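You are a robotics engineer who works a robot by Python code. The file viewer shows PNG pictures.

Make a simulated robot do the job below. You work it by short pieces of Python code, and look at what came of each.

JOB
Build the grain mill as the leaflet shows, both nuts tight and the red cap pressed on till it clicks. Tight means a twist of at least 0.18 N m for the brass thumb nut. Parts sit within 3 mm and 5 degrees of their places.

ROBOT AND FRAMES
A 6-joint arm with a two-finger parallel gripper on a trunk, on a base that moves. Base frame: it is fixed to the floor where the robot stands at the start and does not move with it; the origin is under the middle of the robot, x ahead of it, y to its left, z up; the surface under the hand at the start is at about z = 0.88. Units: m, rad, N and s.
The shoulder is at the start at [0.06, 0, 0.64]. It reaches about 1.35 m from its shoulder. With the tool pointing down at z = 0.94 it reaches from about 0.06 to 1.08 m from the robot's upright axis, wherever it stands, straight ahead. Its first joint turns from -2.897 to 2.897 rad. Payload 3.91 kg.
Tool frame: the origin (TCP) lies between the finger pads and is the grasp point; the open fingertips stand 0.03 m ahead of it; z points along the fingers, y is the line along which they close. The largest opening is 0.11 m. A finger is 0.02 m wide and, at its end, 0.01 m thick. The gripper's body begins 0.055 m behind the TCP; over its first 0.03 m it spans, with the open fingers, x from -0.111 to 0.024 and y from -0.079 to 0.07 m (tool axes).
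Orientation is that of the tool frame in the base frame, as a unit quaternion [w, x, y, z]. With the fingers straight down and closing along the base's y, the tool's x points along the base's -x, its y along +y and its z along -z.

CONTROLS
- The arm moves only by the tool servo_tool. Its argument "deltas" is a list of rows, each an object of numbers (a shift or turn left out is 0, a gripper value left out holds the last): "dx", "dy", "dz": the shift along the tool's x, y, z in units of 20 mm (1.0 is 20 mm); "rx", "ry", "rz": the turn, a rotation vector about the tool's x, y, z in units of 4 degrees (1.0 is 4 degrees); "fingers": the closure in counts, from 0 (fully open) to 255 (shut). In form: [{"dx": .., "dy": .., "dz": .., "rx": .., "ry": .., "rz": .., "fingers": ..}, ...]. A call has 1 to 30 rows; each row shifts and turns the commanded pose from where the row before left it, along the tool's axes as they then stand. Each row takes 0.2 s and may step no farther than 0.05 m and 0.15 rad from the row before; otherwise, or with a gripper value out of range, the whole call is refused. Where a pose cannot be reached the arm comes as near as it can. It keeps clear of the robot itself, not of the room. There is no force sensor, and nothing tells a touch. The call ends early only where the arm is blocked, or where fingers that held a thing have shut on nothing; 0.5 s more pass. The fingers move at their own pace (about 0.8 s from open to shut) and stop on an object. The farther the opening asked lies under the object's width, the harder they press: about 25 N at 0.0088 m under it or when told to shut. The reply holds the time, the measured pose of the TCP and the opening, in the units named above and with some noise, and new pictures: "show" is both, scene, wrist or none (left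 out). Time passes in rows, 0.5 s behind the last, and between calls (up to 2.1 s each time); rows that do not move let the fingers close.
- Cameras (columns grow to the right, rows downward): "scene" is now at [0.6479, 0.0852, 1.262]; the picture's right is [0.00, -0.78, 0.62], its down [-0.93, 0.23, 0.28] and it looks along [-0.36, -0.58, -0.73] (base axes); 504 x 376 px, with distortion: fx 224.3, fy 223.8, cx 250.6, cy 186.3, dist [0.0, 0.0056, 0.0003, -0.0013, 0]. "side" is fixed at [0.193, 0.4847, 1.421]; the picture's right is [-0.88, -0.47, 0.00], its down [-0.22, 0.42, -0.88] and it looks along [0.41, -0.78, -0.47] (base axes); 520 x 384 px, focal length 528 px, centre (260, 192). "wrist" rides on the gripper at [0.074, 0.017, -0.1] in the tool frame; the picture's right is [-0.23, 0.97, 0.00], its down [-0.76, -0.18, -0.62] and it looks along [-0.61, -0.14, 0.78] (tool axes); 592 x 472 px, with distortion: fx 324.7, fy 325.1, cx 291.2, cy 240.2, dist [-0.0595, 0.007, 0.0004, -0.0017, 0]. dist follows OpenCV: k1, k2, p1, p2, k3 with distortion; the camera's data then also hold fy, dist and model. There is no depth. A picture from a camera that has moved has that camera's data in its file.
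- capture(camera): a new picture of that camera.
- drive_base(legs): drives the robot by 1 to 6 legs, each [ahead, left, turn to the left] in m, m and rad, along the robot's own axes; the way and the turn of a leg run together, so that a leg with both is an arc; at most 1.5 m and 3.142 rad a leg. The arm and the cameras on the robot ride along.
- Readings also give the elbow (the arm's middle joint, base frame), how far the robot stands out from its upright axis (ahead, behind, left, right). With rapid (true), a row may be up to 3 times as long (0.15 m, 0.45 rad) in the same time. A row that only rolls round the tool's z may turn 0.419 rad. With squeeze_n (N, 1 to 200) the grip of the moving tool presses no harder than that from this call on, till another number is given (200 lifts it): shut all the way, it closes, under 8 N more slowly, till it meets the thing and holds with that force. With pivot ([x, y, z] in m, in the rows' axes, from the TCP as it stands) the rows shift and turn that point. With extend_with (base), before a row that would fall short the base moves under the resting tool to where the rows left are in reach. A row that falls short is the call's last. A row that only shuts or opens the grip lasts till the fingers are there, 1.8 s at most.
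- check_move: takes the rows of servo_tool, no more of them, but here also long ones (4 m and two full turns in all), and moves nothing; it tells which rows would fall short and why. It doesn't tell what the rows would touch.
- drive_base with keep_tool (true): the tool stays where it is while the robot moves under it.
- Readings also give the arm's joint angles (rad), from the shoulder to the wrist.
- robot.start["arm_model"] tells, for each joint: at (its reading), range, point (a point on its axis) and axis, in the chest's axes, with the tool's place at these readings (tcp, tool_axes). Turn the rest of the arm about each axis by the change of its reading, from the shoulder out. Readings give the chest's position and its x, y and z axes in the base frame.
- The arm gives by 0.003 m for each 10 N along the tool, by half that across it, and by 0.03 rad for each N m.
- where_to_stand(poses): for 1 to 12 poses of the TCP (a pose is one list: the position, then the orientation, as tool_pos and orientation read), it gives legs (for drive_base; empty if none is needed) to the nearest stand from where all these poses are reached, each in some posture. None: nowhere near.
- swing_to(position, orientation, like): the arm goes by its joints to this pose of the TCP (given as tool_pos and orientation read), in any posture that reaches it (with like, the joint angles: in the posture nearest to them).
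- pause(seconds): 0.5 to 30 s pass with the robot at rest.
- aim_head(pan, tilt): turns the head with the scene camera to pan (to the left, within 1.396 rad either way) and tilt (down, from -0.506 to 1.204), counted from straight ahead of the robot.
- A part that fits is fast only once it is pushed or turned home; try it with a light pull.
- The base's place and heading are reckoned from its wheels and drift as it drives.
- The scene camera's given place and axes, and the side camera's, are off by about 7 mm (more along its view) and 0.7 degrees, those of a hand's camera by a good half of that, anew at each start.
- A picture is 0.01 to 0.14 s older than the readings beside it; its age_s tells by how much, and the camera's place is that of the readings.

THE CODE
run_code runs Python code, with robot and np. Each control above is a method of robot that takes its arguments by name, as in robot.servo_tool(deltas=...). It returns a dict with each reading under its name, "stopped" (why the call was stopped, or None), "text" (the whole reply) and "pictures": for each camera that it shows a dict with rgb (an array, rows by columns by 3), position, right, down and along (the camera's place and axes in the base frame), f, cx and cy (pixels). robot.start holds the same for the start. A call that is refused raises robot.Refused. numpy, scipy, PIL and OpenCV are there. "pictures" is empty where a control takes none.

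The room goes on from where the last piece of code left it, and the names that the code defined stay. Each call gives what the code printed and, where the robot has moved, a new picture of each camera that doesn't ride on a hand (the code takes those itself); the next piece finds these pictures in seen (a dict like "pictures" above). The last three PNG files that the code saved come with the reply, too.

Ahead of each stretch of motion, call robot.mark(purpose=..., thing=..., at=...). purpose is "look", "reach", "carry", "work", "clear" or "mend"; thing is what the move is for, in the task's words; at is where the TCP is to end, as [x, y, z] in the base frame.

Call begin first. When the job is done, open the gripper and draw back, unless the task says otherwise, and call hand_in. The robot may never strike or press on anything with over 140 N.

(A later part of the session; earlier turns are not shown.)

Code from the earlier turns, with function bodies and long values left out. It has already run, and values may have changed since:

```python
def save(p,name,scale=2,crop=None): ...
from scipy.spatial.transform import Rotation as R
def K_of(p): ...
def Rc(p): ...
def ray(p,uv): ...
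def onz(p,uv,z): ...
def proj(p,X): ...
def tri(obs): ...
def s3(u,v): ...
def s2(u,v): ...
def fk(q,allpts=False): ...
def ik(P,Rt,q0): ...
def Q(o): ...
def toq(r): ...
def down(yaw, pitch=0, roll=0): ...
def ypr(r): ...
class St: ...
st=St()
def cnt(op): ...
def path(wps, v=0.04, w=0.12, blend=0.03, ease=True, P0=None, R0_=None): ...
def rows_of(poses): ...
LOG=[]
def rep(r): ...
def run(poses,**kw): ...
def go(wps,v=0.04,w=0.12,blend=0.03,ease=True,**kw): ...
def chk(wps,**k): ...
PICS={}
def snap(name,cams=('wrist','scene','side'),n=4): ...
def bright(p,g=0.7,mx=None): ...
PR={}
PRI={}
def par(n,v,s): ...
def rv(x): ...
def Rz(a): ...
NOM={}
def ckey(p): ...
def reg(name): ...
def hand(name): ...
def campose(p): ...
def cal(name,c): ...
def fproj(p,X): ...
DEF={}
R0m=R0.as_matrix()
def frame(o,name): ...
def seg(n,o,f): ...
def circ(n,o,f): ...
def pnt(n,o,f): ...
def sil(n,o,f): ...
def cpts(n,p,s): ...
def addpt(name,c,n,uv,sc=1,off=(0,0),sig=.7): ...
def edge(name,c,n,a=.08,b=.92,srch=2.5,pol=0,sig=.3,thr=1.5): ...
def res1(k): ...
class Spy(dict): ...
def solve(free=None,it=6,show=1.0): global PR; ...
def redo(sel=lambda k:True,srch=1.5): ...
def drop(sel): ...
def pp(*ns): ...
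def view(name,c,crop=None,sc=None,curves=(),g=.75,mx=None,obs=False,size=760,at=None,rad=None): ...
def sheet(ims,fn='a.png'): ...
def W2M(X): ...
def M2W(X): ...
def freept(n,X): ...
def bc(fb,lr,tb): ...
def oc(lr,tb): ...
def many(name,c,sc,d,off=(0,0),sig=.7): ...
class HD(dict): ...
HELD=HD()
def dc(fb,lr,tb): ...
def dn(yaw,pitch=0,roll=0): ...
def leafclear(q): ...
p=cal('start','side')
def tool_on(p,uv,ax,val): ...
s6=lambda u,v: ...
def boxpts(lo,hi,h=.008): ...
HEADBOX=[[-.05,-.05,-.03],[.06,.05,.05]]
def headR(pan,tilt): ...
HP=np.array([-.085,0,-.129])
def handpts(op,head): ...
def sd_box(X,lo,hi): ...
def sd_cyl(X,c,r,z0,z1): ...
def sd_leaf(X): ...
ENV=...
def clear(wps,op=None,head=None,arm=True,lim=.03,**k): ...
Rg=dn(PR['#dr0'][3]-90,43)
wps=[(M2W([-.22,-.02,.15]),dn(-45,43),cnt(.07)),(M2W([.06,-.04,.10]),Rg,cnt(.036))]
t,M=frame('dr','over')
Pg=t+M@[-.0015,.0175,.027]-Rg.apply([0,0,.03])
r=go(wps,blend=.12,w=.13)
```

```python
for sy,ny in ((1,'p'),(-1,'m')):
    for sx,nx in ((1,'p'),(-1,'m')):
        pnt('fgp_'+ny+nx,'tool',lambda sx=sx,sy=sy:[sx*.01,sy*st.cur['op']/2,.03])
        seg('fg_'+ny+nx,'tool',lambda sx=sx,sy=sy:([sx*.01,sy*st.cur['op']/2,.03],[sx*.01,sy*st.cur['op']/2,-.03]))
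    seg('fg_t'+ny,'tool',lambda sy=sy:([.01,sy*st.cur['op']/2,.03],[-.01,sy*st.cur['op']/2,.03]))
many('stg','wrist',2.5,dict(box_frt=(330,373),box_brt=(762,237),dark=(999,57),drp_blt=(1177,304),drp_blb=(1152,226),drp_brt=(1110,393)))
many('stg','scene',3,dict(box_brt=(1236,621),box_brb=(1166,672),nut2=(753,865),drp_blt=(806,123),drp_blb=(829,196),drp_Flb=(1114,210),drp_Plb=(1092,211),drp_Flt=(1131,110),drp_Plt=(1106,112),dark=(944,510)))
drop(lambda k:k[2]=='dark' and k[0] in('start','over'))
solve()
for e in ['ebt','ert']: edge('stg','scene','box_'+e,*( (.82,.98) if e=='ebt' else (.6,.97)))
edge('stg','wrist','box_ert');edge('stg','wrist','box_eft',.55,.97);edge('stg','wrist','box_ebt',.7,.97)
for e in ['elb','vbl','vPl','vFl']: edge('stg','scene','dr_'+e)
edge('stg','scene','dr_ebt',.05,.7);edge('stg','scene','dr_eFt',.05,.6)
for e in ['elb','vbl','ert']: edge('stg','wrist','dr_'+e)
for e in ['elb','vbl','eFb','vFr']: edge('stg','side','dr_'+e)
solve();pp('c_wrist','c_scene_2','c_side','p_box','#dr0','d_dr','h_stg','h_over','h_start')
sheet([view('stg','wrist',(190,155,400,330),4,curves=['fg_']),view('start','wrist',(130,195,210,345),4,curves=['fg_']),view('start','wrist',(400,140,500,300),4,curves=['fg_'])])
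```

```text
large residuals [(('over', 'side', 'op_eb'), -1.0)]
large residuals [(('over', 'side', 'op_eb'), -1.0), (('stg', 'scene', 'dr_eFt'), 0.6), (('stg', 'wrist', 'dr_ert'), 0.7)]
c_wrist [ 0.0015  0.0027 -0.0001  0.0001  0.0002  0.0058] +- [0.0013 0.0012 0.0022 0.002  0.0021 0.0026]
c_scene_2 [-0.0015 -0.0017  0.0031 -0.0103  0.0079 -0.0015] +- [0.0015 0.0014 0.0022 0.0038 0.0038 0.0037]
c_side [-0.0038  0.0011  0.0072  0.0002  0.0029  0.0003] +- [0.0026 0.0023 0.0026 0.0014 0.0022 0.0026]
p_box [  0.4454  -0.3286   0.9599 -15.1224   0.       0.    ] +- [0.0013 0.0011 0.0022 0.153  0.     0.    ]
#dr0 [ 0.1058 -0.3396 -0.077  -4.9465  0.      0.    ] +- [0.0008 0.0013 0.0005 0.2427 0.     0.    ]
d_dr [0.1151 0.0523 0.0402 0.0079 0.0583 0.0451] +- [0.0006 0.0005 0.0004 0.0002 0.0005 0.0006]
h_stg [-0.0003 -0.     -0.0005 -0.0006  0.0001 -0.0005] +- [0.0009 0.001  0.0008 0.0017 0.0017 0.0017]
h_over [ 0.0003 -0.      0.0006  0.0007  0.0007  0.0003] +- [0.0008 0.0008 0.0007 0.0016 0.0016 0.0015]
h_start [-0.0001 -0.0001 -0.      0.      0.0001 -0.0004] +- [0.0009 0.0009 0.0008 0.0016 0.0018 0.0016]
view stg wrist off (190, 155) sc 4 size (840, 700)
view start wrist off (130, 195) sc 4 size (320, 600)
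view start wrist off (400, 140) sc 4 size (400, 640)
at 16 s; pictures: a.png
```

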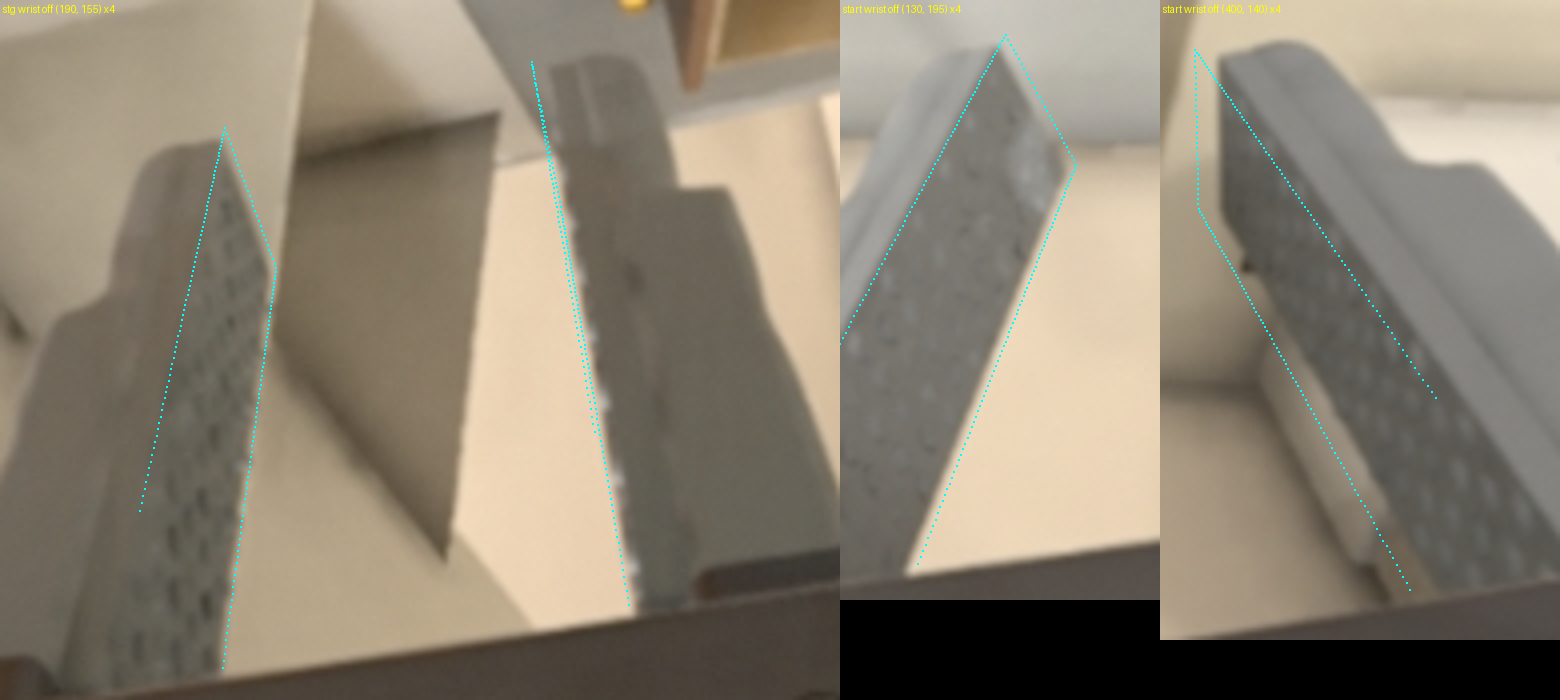

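```python
par('d_fg',[.0008,.0098,.03],[.001,.0003,.0004])
def fgp(sx,sy,z=None): d=PR['d_fg'];return [sx*d[1],sy*(st.cur['op']/2+d[0]),d[2] if z is None else z]
for sy,ny in ((1,'p'),(-1,'m')):
    for sx,nx in ((1,'p'),(-1,'m')):
        pnt('fgp_'+ny+nx,'tool',lambda sx=sx,sy=sy:fgp(sx,sy))
        seg('fg_'+ny+nx,'tool',lambda sx=sx,sy=sy:(fgp(sx,sy),fgp(sx,sy,-.03)))
    seg('fg_t'+ny,'tool',lambda sy=sy:(fgp(1,sy),fgp(-1,sy)))
many('stg','wrist',4,dict(fgp_mp=(221,139),fgp_mm=(270,275),fgp_pp=(549,67)),(190,155))
many('start','wrist',4,dict(fgp_mp=(1000-840,44),fgp_mm=(1068-840,168)),(130,195))
many('start','wrist',4,dict(fgp_pp=(1217-1160,56),fgp_pm=(1220-1160,210)),(400,140))
solve()
for e in ['mm','tm']: edge('stg','wrist','fg_'+e,.15,.85);edge('start','wrist','fg_'+e,.15,.85)
for e in ['pm','tp','pp','mp']: edge('start','wrist','fg_'+e,.15,.85)
solve();pp('c_wrist','d_fg','p_box','#dr0','h_stg','h_over','h_start')
def handpts(op,head):
    o=op/2;d={}
    f=np.r_[boxpts([-.01,o,.001],[.01,o+.0105,.03],.004),boxpts([-.01,o,-.044],[.01,o+.015,.001],.005),boxpts([-.012,o,-.075],[.012,o+.016,-.043],.005)]
    d['finger']=np.r_[f,f*[1,-1,1]]
    d['body']=boxpts([-.024,-.06,-.105],[.024,.06,-.055])
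    th=np.linspace(0,6.28,24);d['wrist']=np.array([[r*np.cos(a),r*np.sin(a),z] for a in th for z,r in [(-.105,.04),(-.125,.04),(-.145,.045),(-.16,.06),(-.18,.068),(-.205,.07),(-.23,.068),(-.25,.06)]])
    Mw=NOM['c_wrist'][1];d['cam']=NOM['c_wrist'][0]+boxpts([-.016,-.016,-.034],[.016,.016,0])@Mw.T
    d['head']=HP+boxpts(*HEADBOX)@headR(*head).T
    return d
def off(): return st.P-np.array(st.last['tool_pos'])
t,M=frame('dr','stg');Rg=dn(PR['#dr0'][3]-90,43);Pg=t+M@[-.002,.0175,.027]-Rg.apply([0,0,.03])
pre=Pg+[0,0,.035]-Rg.apply([0,0,.012])
ENV['dark']=lambda X:sd_cyl(X,[.141,-.15],.03,-.077,-.06)
wps=[(M2W([.105,-.16,.085])+off(),Rg),(pre+off(),Rg)]
clear(wps+[(Pg+off(),Rg)],lim=.06,blend=.08);print(W2M(Pg),W2M(pre))
```

```text
large residuals [(('over', 'side', 'op_eb'), -1.0), (('stg', 'scene', 'dr_eFt'), 0.6), (('stg', 'wrist', 'dr_ert'), 0.7)]
large residuals [(('over', 'side', 'op_eb'), -1.0), (('stg', 'scene', 'dr_eFt'), 0.6), (('stg', 'wrist', 'dr_ert'), 0.8)]
c_wrist [0.0009 0.002  0.0022 0.0011 0.0009 0.0045] +- [0.0003 0.0003 0.0005 0.0013 0.0017 0.0017]
d_fg [0.0009 0.0097 0.0298] +- [0.0001 0.0001 0.0004]
p_box [  0.4451  -0.3294   0.9585 -15.0864   0.       0.    ] +- [0.0008 0.0008 0.0009 0.1202 0.     0.    ]
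#dr0 [ 0.1055 -0.3391 -0.077  -4.9128  0.      0.    ] +- [0.0007 0.0012 0.0005 0.2408 0.     0.    ]
h_stg [ 0.0006  0.0005 -0.0008 -0.0011 -0.0007 -0.0003] +- [0.0008 0.0008 0.0007 0.0015 0.0016 0.0016]
h_over [ 0.0001 -0.0001  0.001   0.0008  0.0007 -0.0005] +- [0.0008 0.0007 0.0007 0.0015 0.0016 0.0014]
h_start [-0.0007 -0.0005  0.     -0.0001  0.0006 -0.0013] +- [0.0008 0.0009 0.0008 0.0015 0.0017 0.0015]
{('finger', 'table'): (0.0193, 0.96), ('wrist', 'wall'): (0.0508, 0.78), ('wrist', 'switch'): (0.0336, 0.48), ('cam', 'table'): (0.0527, 0.96), ('cam', 'dark'): (0.0357, 0.96), ('head', 'wall'): (0.0532, 0.78)}
forearm axis-leaflet 0.084 qmin [ 0.49 -0.08  0.    1.67 -0.8   1.    1.41] qmax [ 0.84  0.19  0.    1.79 -0.76  1.37  1.56]
[ 0.1067 -0.3011 -0.028 ] [ 0.1074 -0.2929  0.0158]
at 16 s; pictures: none, as the robot has not moved
```

```python
r=go(wps,v=.03,blend=.08)
a=snap('dpre');reg('dpre')
sheet([view('dpre','scene',sc=1.5,curves=['dr_'],mx=200),view('dpre','wrist',(100,0,592,340),sc=1.6,curves=['dr_'],mx=200)],'a.png');sheet([view('dpre','side',(230,20,520,240),sc=3,mx=220)],'c.png')
```

```text
t 18.7 pos [ 0.4743 -0.6401  0.9729] err mm [-2.   0.6 -0.5] ypr [-109.78   42.88   -0.19] rerr [0.16 0.09 0.09] open 0.0354 q [0.834, 0.162, 0.0, 1.658, -0.763, 1.056, 1.382]  
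view dpre scene off (0, 0) sc 1.5 size (756, 564)
view dpre wrist off (100, 0) sc 1.6 size (787, 544)
view dpre side off (230, 20) sc 3 size (870, 660)
at 19 s; pictures: scene, side, a.png, c.png
```

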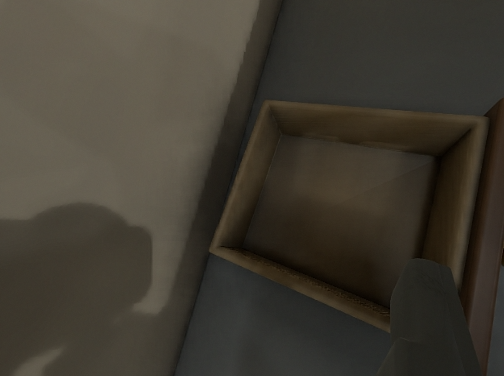

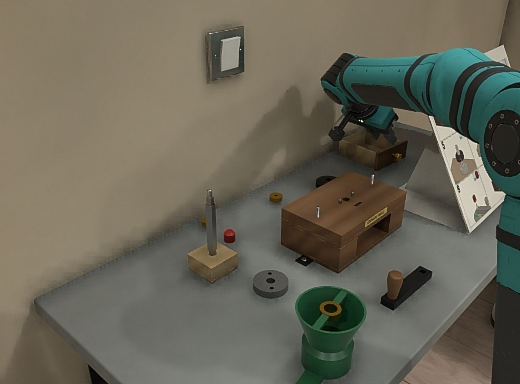

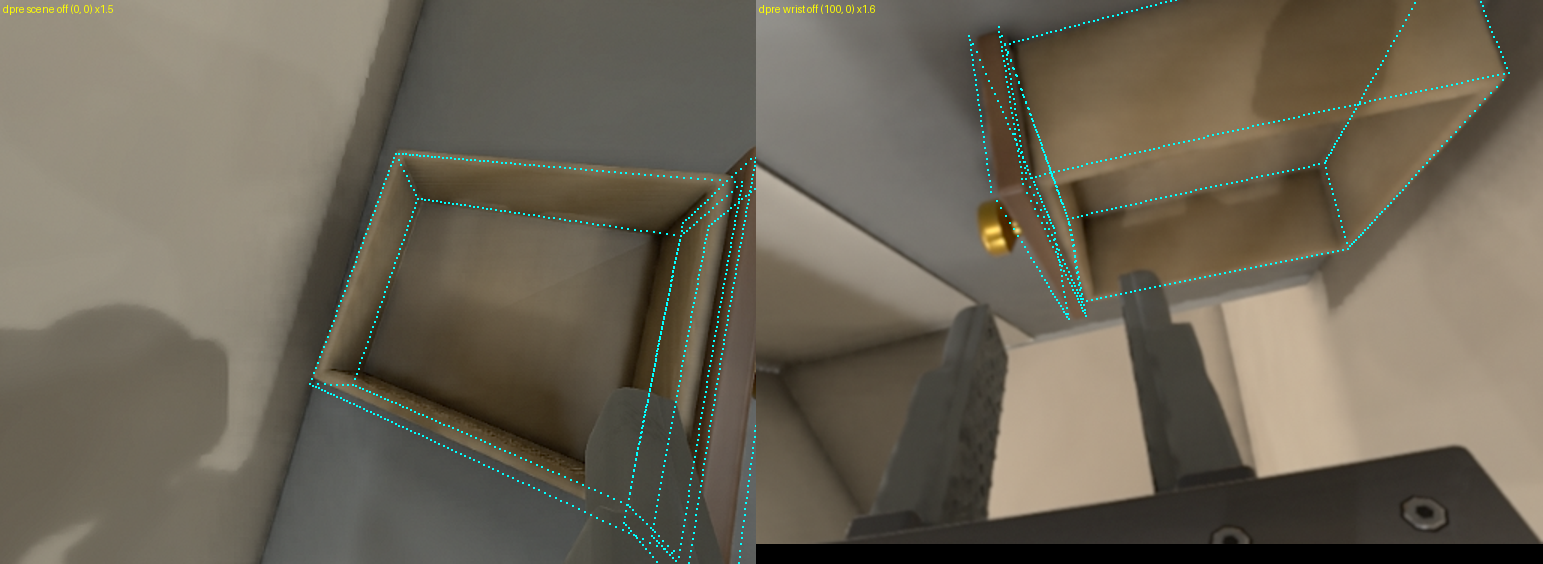

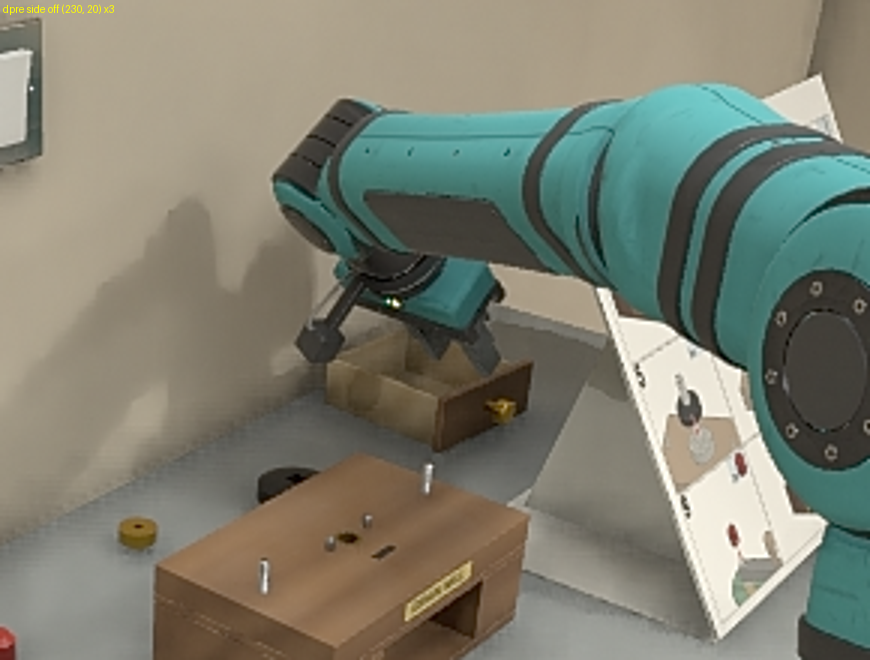

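```python
many('dpre','scene',1,dict(drp_brt=(265,100),drp_blt=(209,251),drp_frt=(489,117)))
many('dpre','wrist',1.6,dict(drp_blt=(1510-756,76),drp_brt=(1350-756,250),drp_Flb=(977-756,39),drp_Flt=(997-756,196)),(100,0),sig=1)
solve()
edge('dpre','scene','dr_ebt');edge('dpre','scene','dr_ert');edge('dpre','scene','dr_elt',.25,.95)
for e in ['ebt','vFl']: edge('dpre','wrist','dr_'+e)
edge('dpre','wrist','dr_ert',.35,.95);edge('dpre','wrist','dr_vbl',.05,.4);edge('dpre','wrist','dr_elb',.08,.35);edge('dpre','wrist','dr_eFt',.45,.9)
solve();pp('c_scene_2','#dr0','d_dr','h_dpre')
def hoff(name):   # commanded minus true place of the hand, as last fitted
    return st.P-hand(name)[0]
print(hoff('dpre'))
p=cal('dpre','wrist');t,M=frame('dr','dpre')
print('knob',(tri([(p,((992-756+.5)/1.6-.5+100,228/1.6)),(cal('stg','scene'),s3(1207,28)),(cal('over','scene'),s3(891,60))])[0]-t)@M)
sheet([view('dpre','scene',(190,80,504,376),sc=2.4,obs=True),view('dpre','wrist',(220,0,592,220),sc=2.2,obs=True)],'a.png')
```

```text
large residuals [(('over', 'side', 'op_eb'), -1.0), (('stg', 'scene', 'dr_eFt'), 0.6), (('stg', 'wrist', 'dr_ert'), 0.9)]
large residuals [(('over', 'side', 'op_eb'), -1.0), (('stg', 'scene', 'dr_eFt'), 0.6), (('stg', 'wrist', 'dr_ert'), 1.3), (('dpre', 'wrist', 'dr_vFl'), 0.4)]
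c_scene_2 [-0.003  -0.0015  0.0045 -0.0066  0.01   -0.0046] +- [0.0006 0.0004 0.0006 0.002  0.0021 0.0025]
#dr0 [ 0.1062 -0.3405 -0.0771 -4.6459  0.      0.    ] +- [0.0007 0.0008 0.0004 0.1408 0.     0.    ]
d_dr [0.1148 0.0527 0.0408 0.0079 0.0585 0.045 ] +- [0.0003 0.0002 0.0002 0.0002 0.0004 0.0004]
h_dpre [-0.0001  0.001   0.0003  0.0001 -0.0004  0.0001] +- [0.0007 0.0008 0.0006 0.0016 0.0016 0.0018]
[ 0.0021 -0.0016  0.0001]
knob [-0.024   0.0025  0.0253]
view dpre scene off (190, 80) sc 2.4 size (753, 710)
view dpre wrist off (220, 0) sc 2.2 size (818, 484)
at 19 s; pictures: a.png
```

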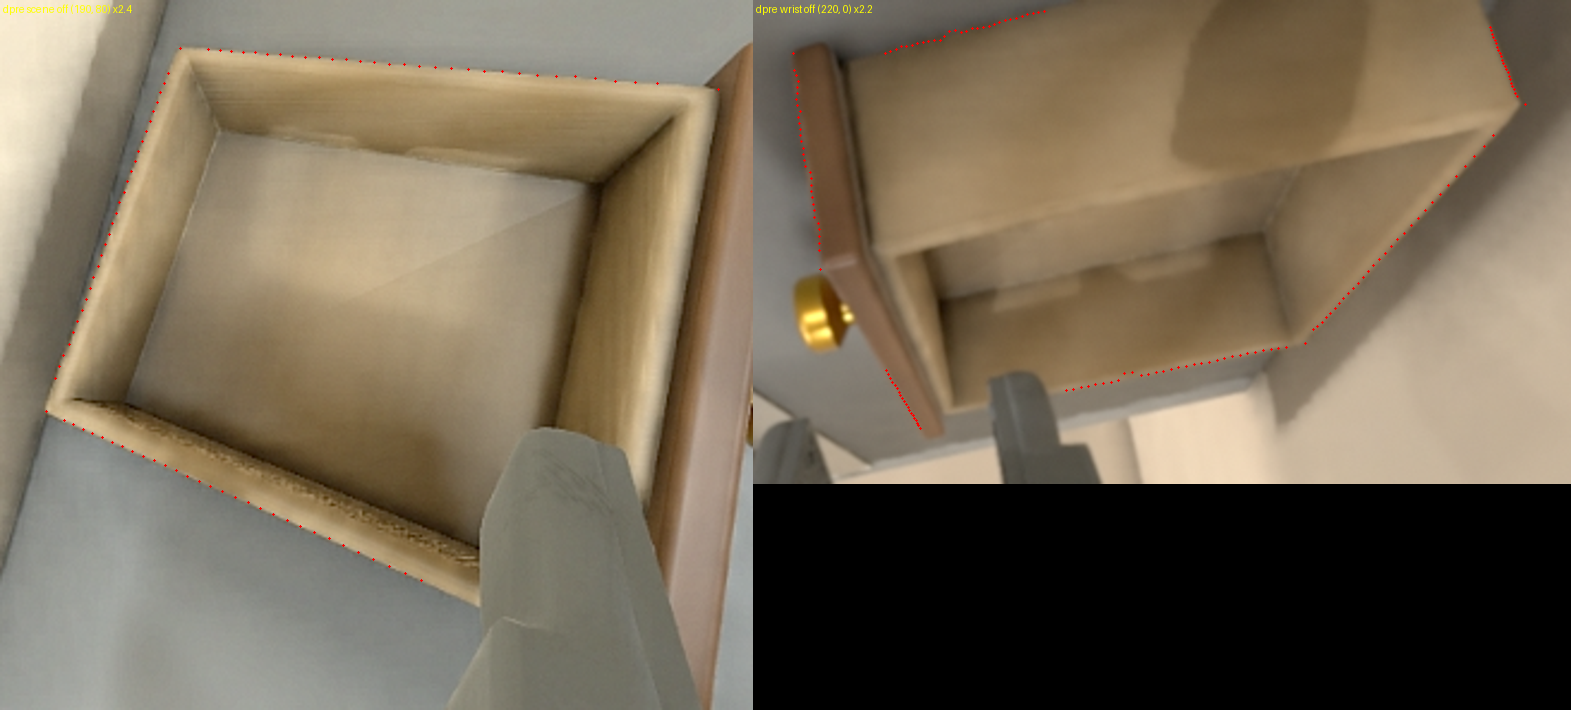

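```python
def grip(f,**kw):
    r=robot.servo_tool(deltas=[dict(fingers=float(f))],**kw);st.f=float(f);rep(r);return r
t,M=frame('dr','dpre');Rg=dn(PR['#dr0'][3]-90,43);Pg=t+M@[-.0015,.0168,.0272]-Rg.apply([0,0,.03]);o=hoff('dpre')
robot.mark(purpose='reach',thing='drawer',at=Pg.tolist())
go([(Pg+o,Rg,cnt(.028))],v=.012)
grip(255)
a=snap('dg',cams=('wrist','scene'));reg('dg')
sheet([view('dg','scene',sc=1.5,curves=['dr_'],mx=150),view('dg','wrist',(100,0,592,340),sc=1.6,curves=['dr_'],mx=200)],'a.png')
```

```text
t 20.1 pos [ 0.4695 -0.6539  0.9313] err mm [-2.6 -1.   1.3] ypr [-109.66   43.     -0.31] rerr [ 0.08  0.21 -0.11] open 0.0291 q [0.852, 0.188, 0.0, 1.705, -0.791, 0.993, 1.428]  
t 20.9 pos [ 0.4694 -0.6538  0.9317] err mm [-2.7 -0.9  1.7] ypr [-109.69   42.91   -0.23] rerr [ 0.14  0.13 -0.09] open 0.0127 q [0.852, 0.188, 0.0, 1.705, -0.792, 0.993, 1.428]  
view dg scene off (0, 0) sc 1.5 size (756, 564)
view dg wrist off (100, 0) sc 1.6 size (787, 544)
at 21 s; pictures: scene, side, a.png
```

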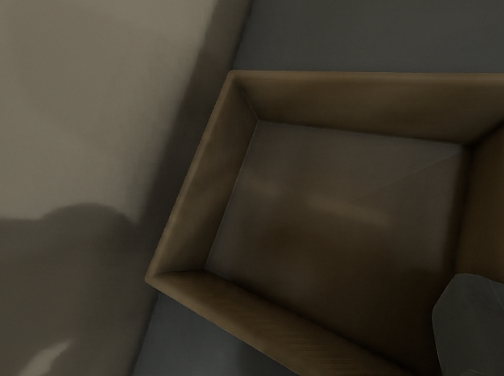

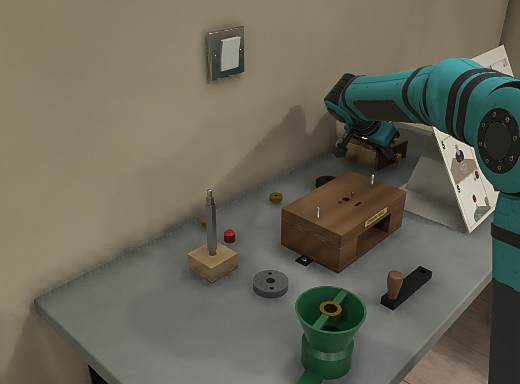

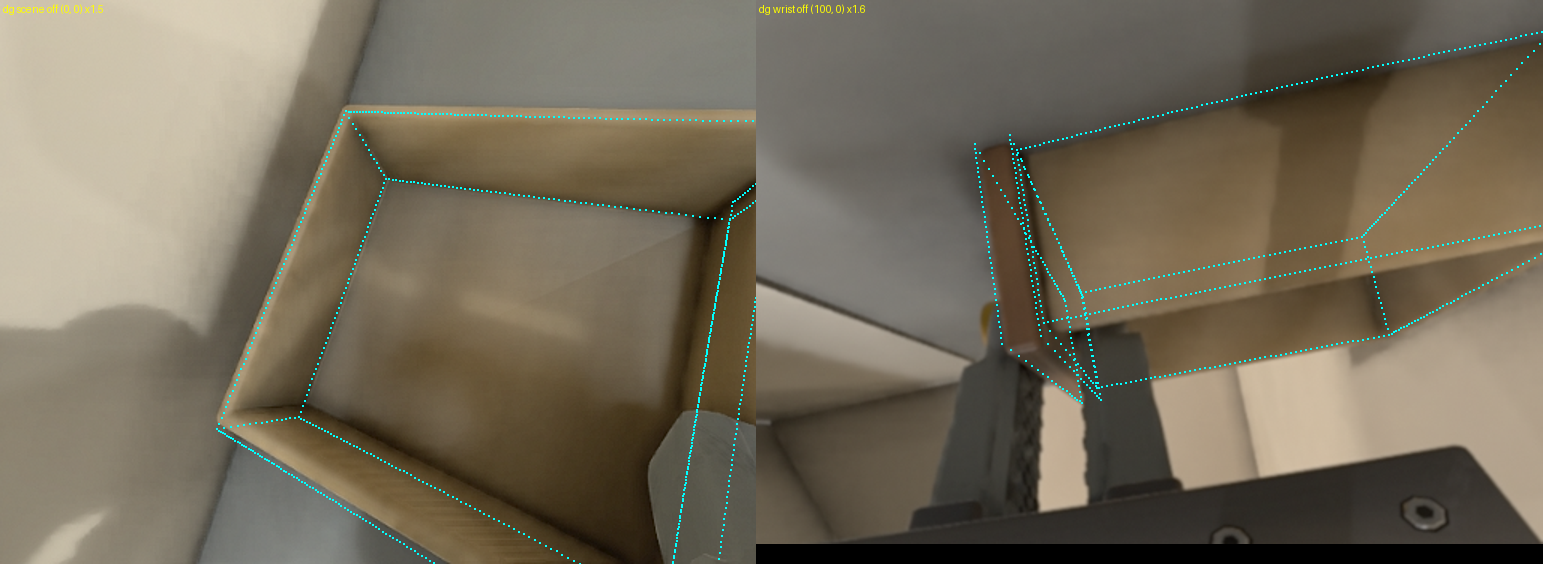

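```python
robot.mark(purpose='carry',thing='drawer',at=M2W([-.097,.038,-.018]).tolist())
P0=st.P.copy()
go([(P0+[0,0,.025],),(M2W([.105,-.25,.045])+o,)],v=[.015,.025],blend=.02)
a=snap('dl',cams=('wrist','scene'));reg('dl')
def inhand(o,src,key,sig=(.004,.004,.004,3,.05,.05),hname=None):
    t,M=frame(o,src);P,H=hand(hname or src);H=H@R0m;tl=H.T@(t-P);Ml=H.T@M
    z=Ml[:,2];ax=np.cross([0,0,1],z);a=ax/max(np.linalg.norm(ax),1e-12)*np.arccos(np.clip(z[2],-1,1));Y=rv(a).T@Ml
    par(key,[*tl,np.degrees(np.arctan2(Y[1,0],Y[0,0])),a[0],a[1]],sig)
inhand('dr','dg','@dr1');HELD[('dr','dl')]='@dr1'
sheet([view('dl','scene',sc=1.5,curves=['dr_'],mx=150),view('dl','wrist',(100,0,592,340),sc=1.6,curves=['dr_'],mx=200)],'a.png')
```

```text
t 22.4 pos [ 0.4781 -0.6092  0.9966] err mm [-5.3 -8.5 -6.4] ypr [-109.61   42.94   -0.43] rerr [ 0.16  0.28 -0.14] open 0.0003 q [0.799, 0.127, 0.0, 1.662, -0.756, 1.107, 1.384] STOP stopped in row 6: the held thing left the tool; the commanded pose is now the measured one
clock: 22.4
tool_pos: [0.4781, -0.6092, 0.9966]
orientation: [0.208, 0.761, 0.535, -0.301]
opening: 0.0003
joint angles: [0.799, 0.127, 0.0, 1.662, -0.756, 1.107, 1.384]
elbow: [0.1453, -0.0893, 1.2208]
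joints allow a turn about the tool's z of: [1.571, -4.363]
robot x, y, heading: [0.0004, -0.0005, 0.004]
stands out: [0.599, 0.305, 0.305, 0.651]
chest position: [0.0616, -0.0013, 0.6388]
chest axes: [[1.0, -0.0001, -0.0027], [0.0001, 1.0, 0.0018], [0.0027, -0.0018, 1.0]]
head pan, tilt: [0.497, 0.497]
stopped in row 6: the held thing left the tool; the commanded pose is now the measured one
Traceback (most recent call last):
  File "code19", line 4, in <module>
    go([(P0+[0,0,.025],),(M2W([.105,-.25,.045])+o,)],v=[.015,.025],blend=.02)
    ~~^^^^^^^^^^^^^^^^^^^^^^^^^^^^^^^^^^^^^^^^^^^^^^^^^^^^^^^^^^^^^^^^^^^^^^^
  File "code4", line 76, in go
    def go(wps,v=0.04,w=0.12,blend=0.03,ease=True,**kw): return run(path(wps,v,w,blend,ease),**kw)
                                                                ~~~^^^^^^^^^^^^^^^^^^^^^^^^^^^^^^^
  File "code4", line 74, in run
    print(r['text']);raise RuntimeError('stopped')
                     ^^^^^^^^^^^^^^^^^^^^^^^^^^^^^
RuntimeError: stopped
at 22 s; pictures: scene, side
```

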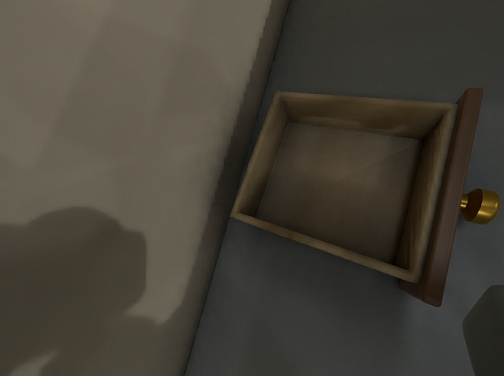

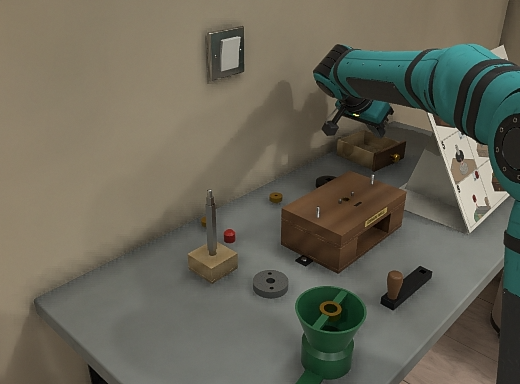

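```python
def resync():
    st.P=np.array(st.last['tool_pos']);st.R=Q(st.last['orientation'])
resync()
def inhand(o,src,key,sig=(.004,.004,.004,3,.05,.05),hname=None):
    t,M=frame(o,src);P,H=hand(hname or src);H=H@R0m;tl=H.T@(t-P);Ml=H.T@M
    z=Ml[:,2];ax=np.cross([0,0,1],z);a=ax/max(np.linalg.norm(ax),1e-12)*np.arccos(np.clip(z[2],-1,1));Y=rv(a).T@Ml
    par(key,[*tl,np.degrees(np.arctan2(Y[1,0],Y[0,0])),a[0],a[1]],sig)
a=snap('d2');reg('d2')
par('#dr2',PR['#dr0'],[.03,.03,.0007,20,1e-6,1e-6]);HELD[('dr','d2')]='#dr2'
many('d2','scene',1,dict(drp_brt=(277,91),drp_blt=(230,217),drp_frt=(458,104),drp_Frt=(483,88),drp_Flt=(441,307)),sig=1)
solve();pp('#dr0','#dr2')
sheet([view('d2','scene',(200,60,504,376),sc=2,curves=['dr_']),view('d2','wrist',(100,0,592,340),sc=1.8,curves=['dr_'])],'a.png')
sheet([view('dg','wrist',(200,160,380,330),sc=5),view('d2','side',(300,60,430,190),sc=5)],'b.png')
```

```text
large residuals [(('over', 'side', 'op_eb'), -1.0), (('stg', 'scene', 'dr_eFt'), 0.5), (('stg', 'wrist', 'dr_ert'), 1.3), (('dpre', 'wrist', 'dr_vFl'), 0.4)]
#dr0 [ 0.1062 -0.3404 -0.0771 -4.6115  0.      0.    ] +- [0.0007 0.0008 0.0004 0.1397 0.     0.    ]
#dr2 [ 0.1058 -0.334  -0.0771 -5.0782  0.      0.    ] +- [0.0014 0.0013 0.0006 0.2456 0.     0.    ]
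view d2 scene off (200, 60) sc 2 size (608, 632)
view d2 wrist off (100, 0) sc 1.8 size (885, 612)
view dg wrist off (200, 160) sc 5 size (900, 850)
view d2 side off (300, 60) sc 5 size (650, 650)
at 22 s; pictures: a.png, b.png
```

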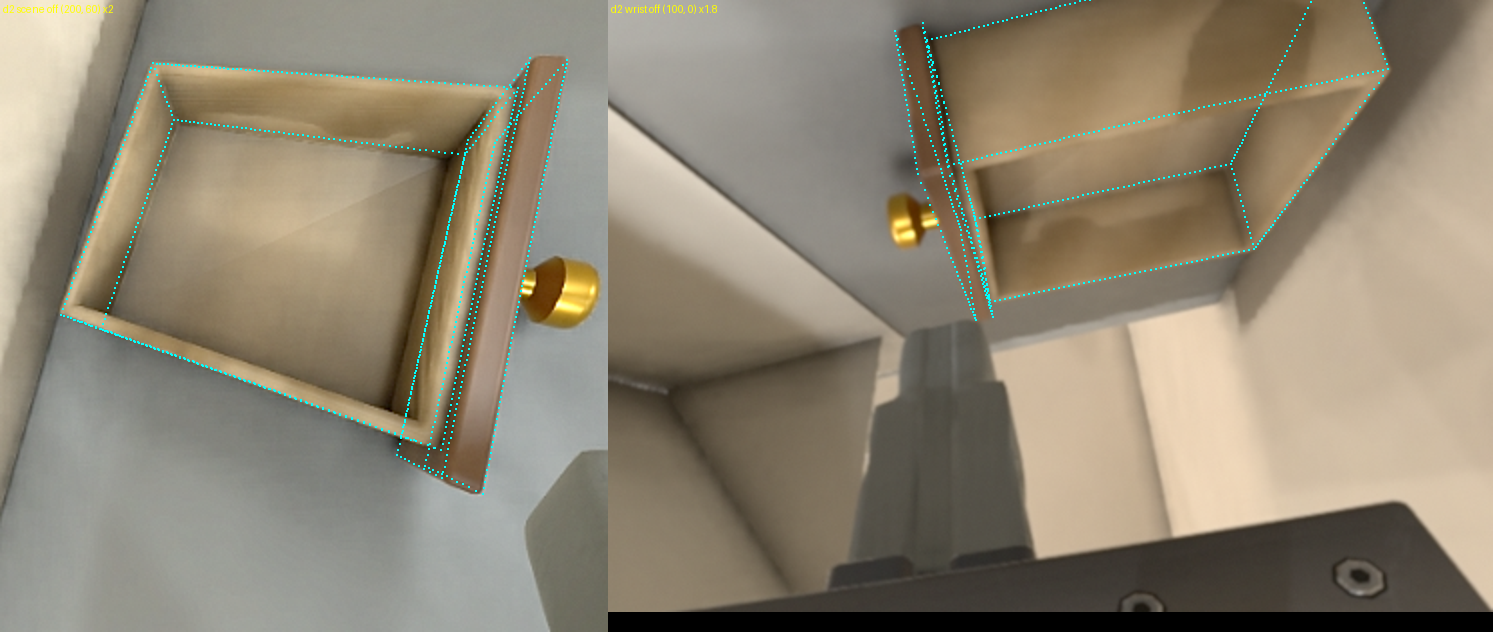

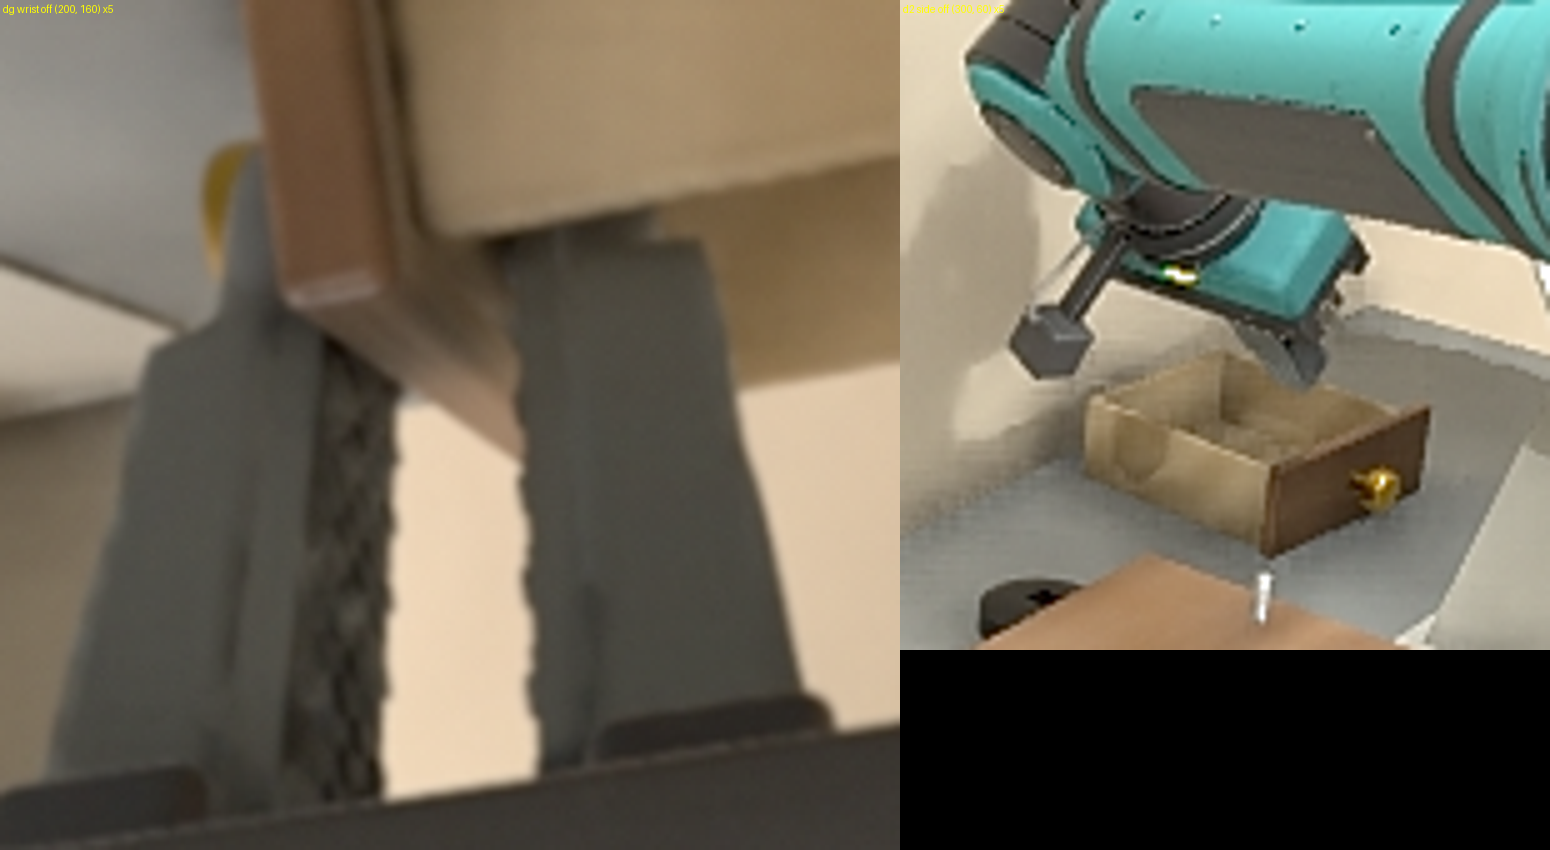

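```python
par('#dr1',PR['#dr0'],[.01,.01,.003,5,.03,.03]);HELD[('dr','dg')]='#dr1'
many('dg','scene',1,dict(drp_brt=(230,70),drp_blt=(144,281)),sig=1)
many('dg','wrist',1.6,dict(drp_brt=(1392-756,336),drp_Flb=(981-756,151),drp_Flt=(1007-756,352)),(100,0),sig=1)
solve()
edge('dg','scene','dr_ebt');edge('dg','scene','dr_ert',.2,.95,4);edge('dg','scene','dr_elt',.55,.95,4)
edge('dg','wrist','dr_ebt',.45,.95);edge('dg','wrist','dr_vFl');edge('dg','wrist','dr_ert',.3,.95);edge('dg','wrist','dr_elb',.05,.7,4)
for e in ['ebt','ert','elt','eFt']: edge('d2','scene','dr_'+e)
for e in ['ebt','vFl','ert']: edge('d2','wrist','dr_'+e)
solve();redo(lambda k:k[0] in('dg','d2'));solve();pp('#dr0','#dr1','#dr2','d_dr','h_dg','h_d2')
t,M=frame('dr','dg');P,H=hand('dg')
for x in (-.01,0,.01): print((P+H@[x,0,.03]-t)@M)
print('tool axes in drawer',M.T@H)
def obj_on(name,c,o,uv,ax,val):
    p=cal(name,c);t,M=frame(o,name);oo=(p['position']-t)@M;d=ray(p,uv)@M;return oo+d*(val-oo[ax])/d[ax]
print('inner corner',obj_on('dpre','scene','dr',(190+688/2.4,80+106/2.4),2,.041),obj_on('dpre','scene','dr',(190+72/2.4,80+398/2.4),2,.041))
for uv in [(597,290),(566,258),(558,327),(540,275),(530,270),(527,296)]: print('knob',obj_on('d2','scene','dr',(200+uv[0]/2,60+uv[1]/2),2,.0225))
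sheet([view('dg','wrist',(200,160,380,330),sc=4,curves=['fg_']),view('dg','scene',(120,50,504,376),sc=2,curves=['fg_'],obs=True)],'b.png')
```

```text
large residuals [(('over', 'side', 'op_eb'), -1.0), (('stg', 'scene', 'dr_eFt'), 0.5), (('stg', 'wrist', 'dr_ert'), 1.3), (('dpre', 'wrist', 'dr_vFl'), 0.4)]
large residuals [(('over', 'side', 'op_eb'), -1.0), (('stg', 'scene', 'dr_eFt'), 0.5), (('stg', 'wrist', 'dr_ert'), 1.3), (('dpre', 'wrist', 'dr_vFl'), 0.3)]
large residuals [(('over', 'side', 'op_eb'), -1.0), (('stg', 'scene', 'dr_eFt'), 0.5), (('stg', 'wrist', 'dr_ert'), 1.3), (('dpre', 'wrist', 'dr_vFl'), 0.3)]
#dr0 [ 0.1062 -0.3404 -0.0772 -4.6392  0.      0.    ] +- [0.0007 0.0007 0.0004 0.1356 0.     0.    ]
#dr1 [ 0.1068 -0.3426 -0.0765 -4.5028  0.0016 -0.0037] +- [0.0014 0.0012 0.0011 0.1934 0.0029 0.0029]
#dr2 [ 0.1062 -0.3335 -0.077  -5.3675  0.      0.    ] +- [0.0014 0.0012 0.0006 0.171  0.     0.    ]
d_dr [0.1147 0.0526 0.0409 0.0079 0.0588 0.0456] +- [0.0003 0.0001 0.0002 0.0002 0.0003 0.0002]
h_dg [-0.      0.     -0.0001  0.      0.     -0.    ] +- [0.001 0.001 0.001 0.002 0.002 0.002]
h_d2 [-0.     -0.     -0.0003  0.0003 -0.0011  0.    ] +- [0.001  0.001  0.0007 0.0017 0.0016 0.002 ]
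[-0.002   0.0089  0.035 ]
[-0.002   0.0162  0.0282]
[-0.002   0.0235  0.0214]
tool axes in drawer [[-0.0013  1.     -0.0076]
 [ 0.7311 -0.0042 -0.6822]
 [-0.6822 -0.0065 -0.7311]]
inner corner [ 0.0038 -0.0479  0.041 ] [0.1084 0.0469 0.041 ]
knob [-0.0314 -0.0036  0.0225]
knob [-0.024  -0.0112  0.0225]
knob [-0.025   0.0093  0.0225]
knob [-0.0192 -0.0046  0.0225]
knob [-0.0169 -0.0055  0.0225]
knob [-0.0173  0.0025  0.0225]
view dg wrist off (200, 160) sc 4 size (720, 680)
view dg scene off (120, 50) sc 2 size (768, 652)
at 22 s; pictures: b.png
```

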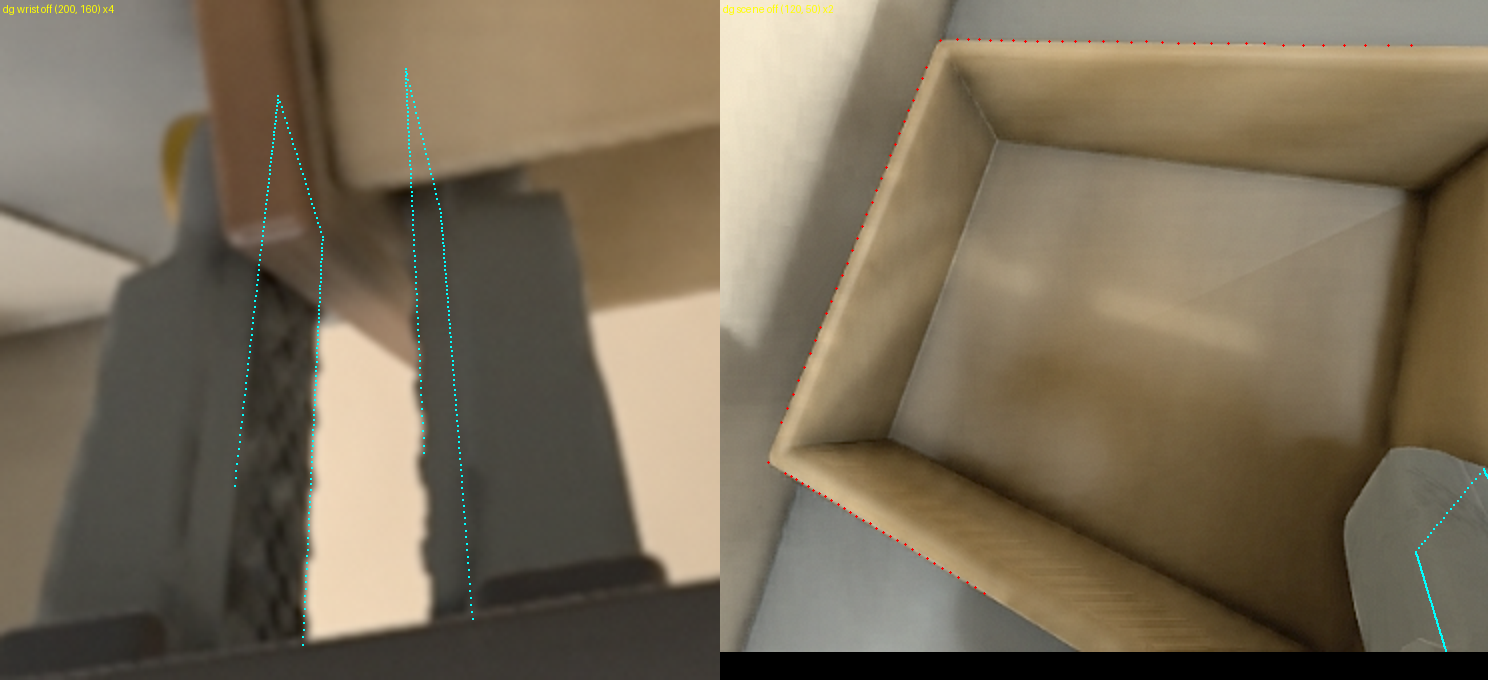

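```python
print('knob',obj_on('d2','wrist','dr',((903-608)/1.8+100,220/1.8),1,0),obj_on('stg','wrist','dr',(870/2.5,376/2.5),1,0))
for n in PICS:
    W=PICS[n]['wrist'];print(n,np.round(1000*(W['position']-W['P']-W['Rm']@NOM['c_wrist'][0]),1),np.round(np.degrees(R.from_matrix(Rc(W)@(W['Rm']@NOM['c_wrist'][1]).T).as_rotvec()),2),np.round(PR['h_'+n][:3]*1000,1),np.round(np.degrees(PR['h_'+n][3:]),2))
for l in LOG:
    p,r_=fk(l[6]);print(l[0],np.round((p-l[3])*1000,1),np.round((p-l[1])*1000,1))
t,M=frame('dr','d2');Rg=dn(PR['#dr2'][3]-90,40);Pg=t+M@[-.0015,.0185,.025]-Rg.apply([0,0,.03])
pre=Pg+[0,0,.025]-Rg.apply([0,0,.012])
clear([(pre,Rg,cnt(.028)),(Pg,Rg)],lim=.04);print(pre-st.P)
```

```text
knob [-0.0239  0.      0.023 ] [-0.0228  0.      0.0235]
start [0. 0. 0.] [0. 0. 0.] [-0.5 -0.3  0.1] [-0.    0.03 -0.06]
over [ 0.6 -1.  -0.1] [-0.12 -0.01  0.16] [-0.1 -0.4  1. ] [ 0.02  0.03 -0.02]
leaf [1.8 0.9 2. ] [-0.11  0.07 -0.12] [ 0.1 -0.1 -0.1] [0.01 0.   0.01]
stg [ 1.3 -1.  -1.2] [-0.09  0.06 -0.09] [ 0.8 -0.3 -1.1] [-0.06 -0.03 -0.03]
dpre [-1.4 -0.9  0.4] [-0.07  0.06  0.04] [-0.1  1.1  0.4] [ 0.01 -0.04  0.  ]
dg [ 0.7  0.7 -1.7] [-0.05  0.08 -0.04] [-0.   0.  -0.1] [ 0.  0. -0.]
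d2 [ 0.9 -1.4 -0.2] [0.02 0.07 0.1 ] [-0.  -0.  -0.3] [ 0.02 -0.06  0.  ]
3.7 [-1.5 -0.3  2.5] [-3.6 -0.6  3.1]
8.0 [0.3 1.7 4.2] [-3.   1.2  2.8]
9.4 [0.3 1.7 4.1] [-3.   1.2  2.8]
10.8 [0.3 1.7 4.2] [-3.   1.2  2.8]
16.1 [-0.6  0.5  1.3] [-4.4  1.   2.2]
18.7 [-2.3  2.2  5.5] [-4.3  2.8  5. ]
20.1 [-2.3  2.8  3.9] [-5.   1.7  5.1]
20.9 [-2.3  2.5  3.6] [-5.   1.6  5.3]
22.4 [-2.   0.9  3. ] [-7.3 -7.6 -3.4]
{('finger', 'table'): (0.0186, 0.86)}
forearm axis-leaflet 0.081 qmin [ 0.8   0.14  0.    1.66 -0.75  1.01  1.37] qmax [ 0.85  0.19  0.    1.7  -0.71  1.1   1.4 ]
[-0.0028 -0.0276 -0.0334]
at 22 s; pictures: none, as the robot has not moved
```

```python
_reg=reg
def hprior(n):
    if 'wrist' not in PICS[n]: return
    W=PICS[n]['wrist'];d=W['position']-W['P']-W['Rm']@NOM['c_wrist'][0];a=R.from_matrix(Rc(W)@(W['Rm']@NOM['c_wrist'][1]).T).as_rotvec()
    PRI['h_'+n]=(np.r_[.5*d,.5*a],np.array([.0007]*3+[.0013]*3))
def reg(n): _reg(n);hprior(n);PR['h_'+n]=PRI['h_'+n][0].copy()
for n in PICS: hprior(n)
drop(lambda k:k[:3] in [('stg','wrist','dr_ert'),('stg','scene','dr_eFt')])
solve()
t,M=frame('dr','d2');Rg=dn(PR['#dr2'][3]-90,40);Pg=t+M@[-.0015,.0185,.025]-Rg.apply([0,0,.03]);o=hoff('d2');print(o)
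pre=Pg+[0,0,.028]-Rg.apply([0,0,.012])
robot.mark(purpose='mend',thing='drawer',at=Pg.tolist())
ps=path([(pre+o,Rg)],v=.012);ps=[(p,r_,cnt(.029)) for p,r_,f in ps];run(ps)
a=snap('d3',cams=('wrist','scene'));reg('d3');HELD[('dr','d3')]='#dr2'
for s in (6,2):
    for e in ['ebt','ert']: edge('d3','scene','dr_'+e,.15,.9,s)
    edge('d3','scene','dr_elt',.4,.95,s)
    edge('d3','wrist','dr_ebt',.3,.9,s);edge('d3','wrist','dr_vFl',srch=s);edge('d3','wrist','dr_ert',.35,.95,s)
    solve()
pp('h_d3');print(hoff('d3'))
sheet([view('d3','scene',sc=1.5,curves=['dr_'],mx=150),view('d3','wrist',(100,0,592,340),sc=1.6,curves=['dr_'],mx=200)],'a.png')
```

```text
large residuals [(('over', 'side', 'op_eb'), -1.0), (('dpre', 'wrist', 'dr_vFl'), 0.3)]
[-0.0005  0.0007  0.0003]
t 23.8 pos [ 0.4759 -0.637   0.9647] err mm [ 0.6 -0.1 -1.6] ypr [-110.48   39.91    0.07] rerr [ 0.07 -0.08  0.01] open 0.0292 q [0.84, 0.169, 0.0, 1.653, -0.705, 1.07, 1.361]  
large residuals [(('over', 'side', 'op_eb'), -1.0), (('dpre', 'wrist', 'dr_vFl'), 0.3), (('d3', 'wrist', 'dr_vFl'), 0.2)]
large residuals [(('over', 'side', 'op_eb'), -1.0), (('dpre', 'wrist', 'dr_vFl'), 0.3), (('d3', 'wrist', 'dr_vFl'), 0.1)]
h_d3 [ 0.     -0.0003  0.0007 -0.0007  0.0014 -0.0008] +- [0.0005 0.0005 0.0004 0.0012 0.0012 0.0012]
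[-0.0006  0.0004  0.0009]
view d3 scene off (0, 0) sc 1.5 size (756, 564)
view d3 wrist off (100, 0) sc 1.6 size (787, 544)
at 24 s; pictures: scene, side, a.png
```

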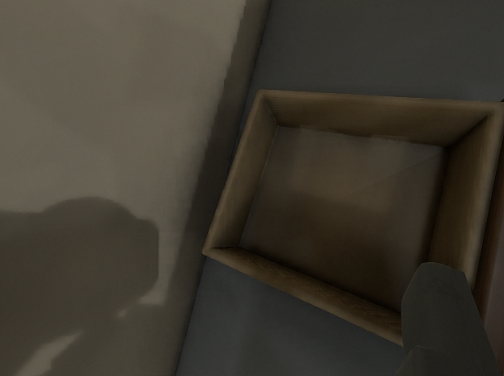

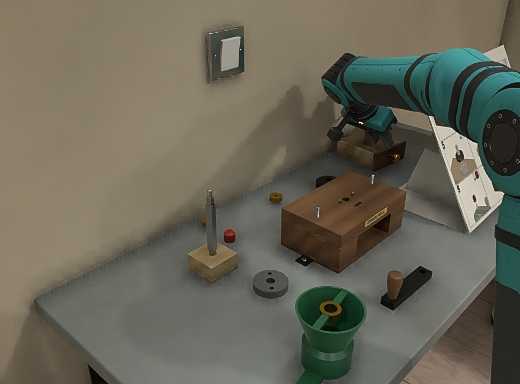

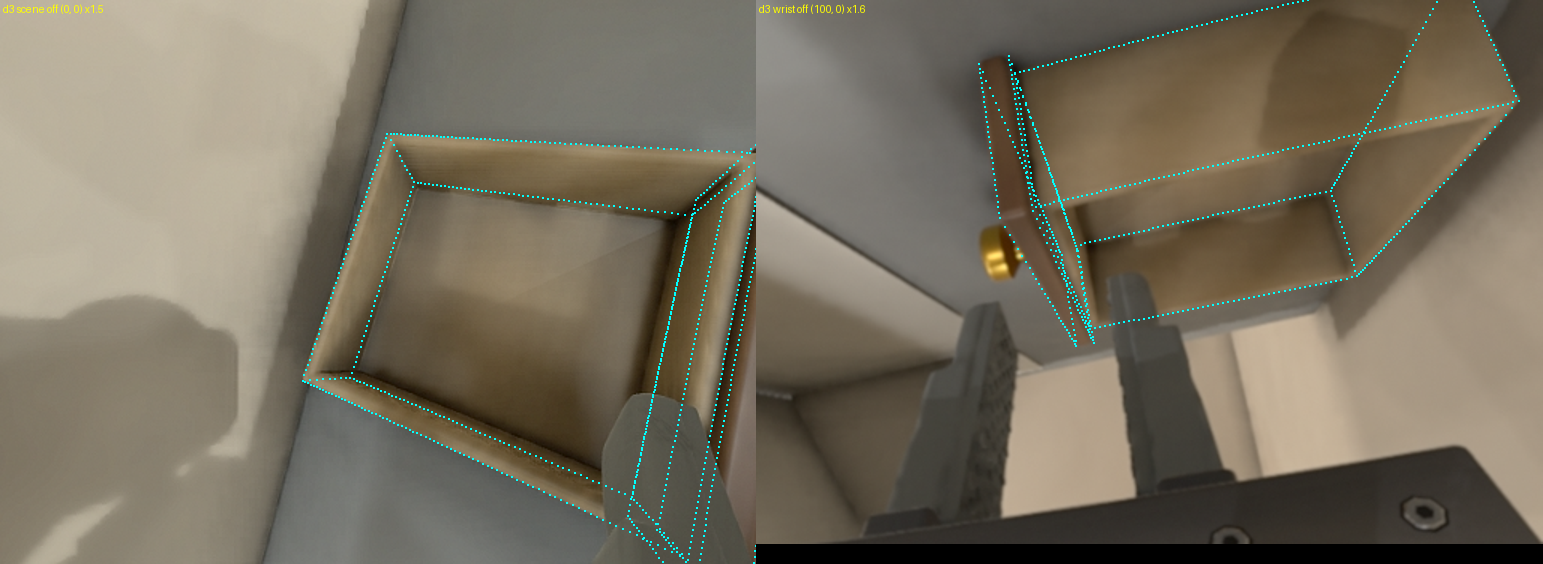

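```python
t,M=frame('dr','d3');Pg=t+M@[-.0015,.0185,.025]-Rg.apply([0,0,.03]);o=hoff('d3')
robot.mark(purpose='mend',thing='drawer',at=Pg.tolist())
go([(Pg+o,Rg)],v=.012)
grip(255)
robot.mark(purpose='carry',thing='drawer',at=M2W([-.097,.038,-.02]).tolist())
go([(st.P+[0,0,.015],)],v=.005)
a=snap('dl',cams=('wrist','scene'));reg('dl')
inhand('dr','d3','@dr1',hname='dl');PR['@dr1'][:3]+=(hand('dl')[1]@R0m).T@[0,0,.015];PRI['@dr1'][0][:]=PR['@dr1'];HELD[('dr','dl')]='@dr1'
sheet([view('dl','scene',sc=1.5,curves=['dr_'],mx=150),view('dl','wrist',(100,0,592,340),sc=1.6,curves=['dr_'],mx=200)],'a.png')
```

```text
t 25.2 pos [ 0.4732 -0.6446  0.9302] err mm [0.9 0.4 0.7] ypr [-110.41   39.93   -0.13] rerr [ 0.1   0.07 -0.05] open 0.0292 q [0.848, 0.188, 0.0, 1.695, -0.73, 1.018, 1.4]  
t 25.8 pos [ 0.4734 -0.6447  0.9297] err mm [1.1 0.3 0.2] ypr [-110.38   40.02   -0.21] rerr [ 0.03  0.16 -0.07] open 0.0127 q [0.848, 0.188, 0.0, 1.695, -0.728, 1.018, 1.398]  
t 27.4 pos [ 0.4743 -0.6464  0.9435] err mm [ 2.  -1.4 -1. ] ypr [-110.26   40.     -0.25] rerr [0.07 0.18 0.02] open 0.0127 q [0.85, 0.185, 0.0, 1.672, -0.716, 1.038, 1.375]  
view dl scene off (0, 0) sc 1.5 size (756, 564)
view dl wrist off (100, 0) sc 1.6 size (787, 544)
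at 27 s; pictures: scene, side, a.png
```

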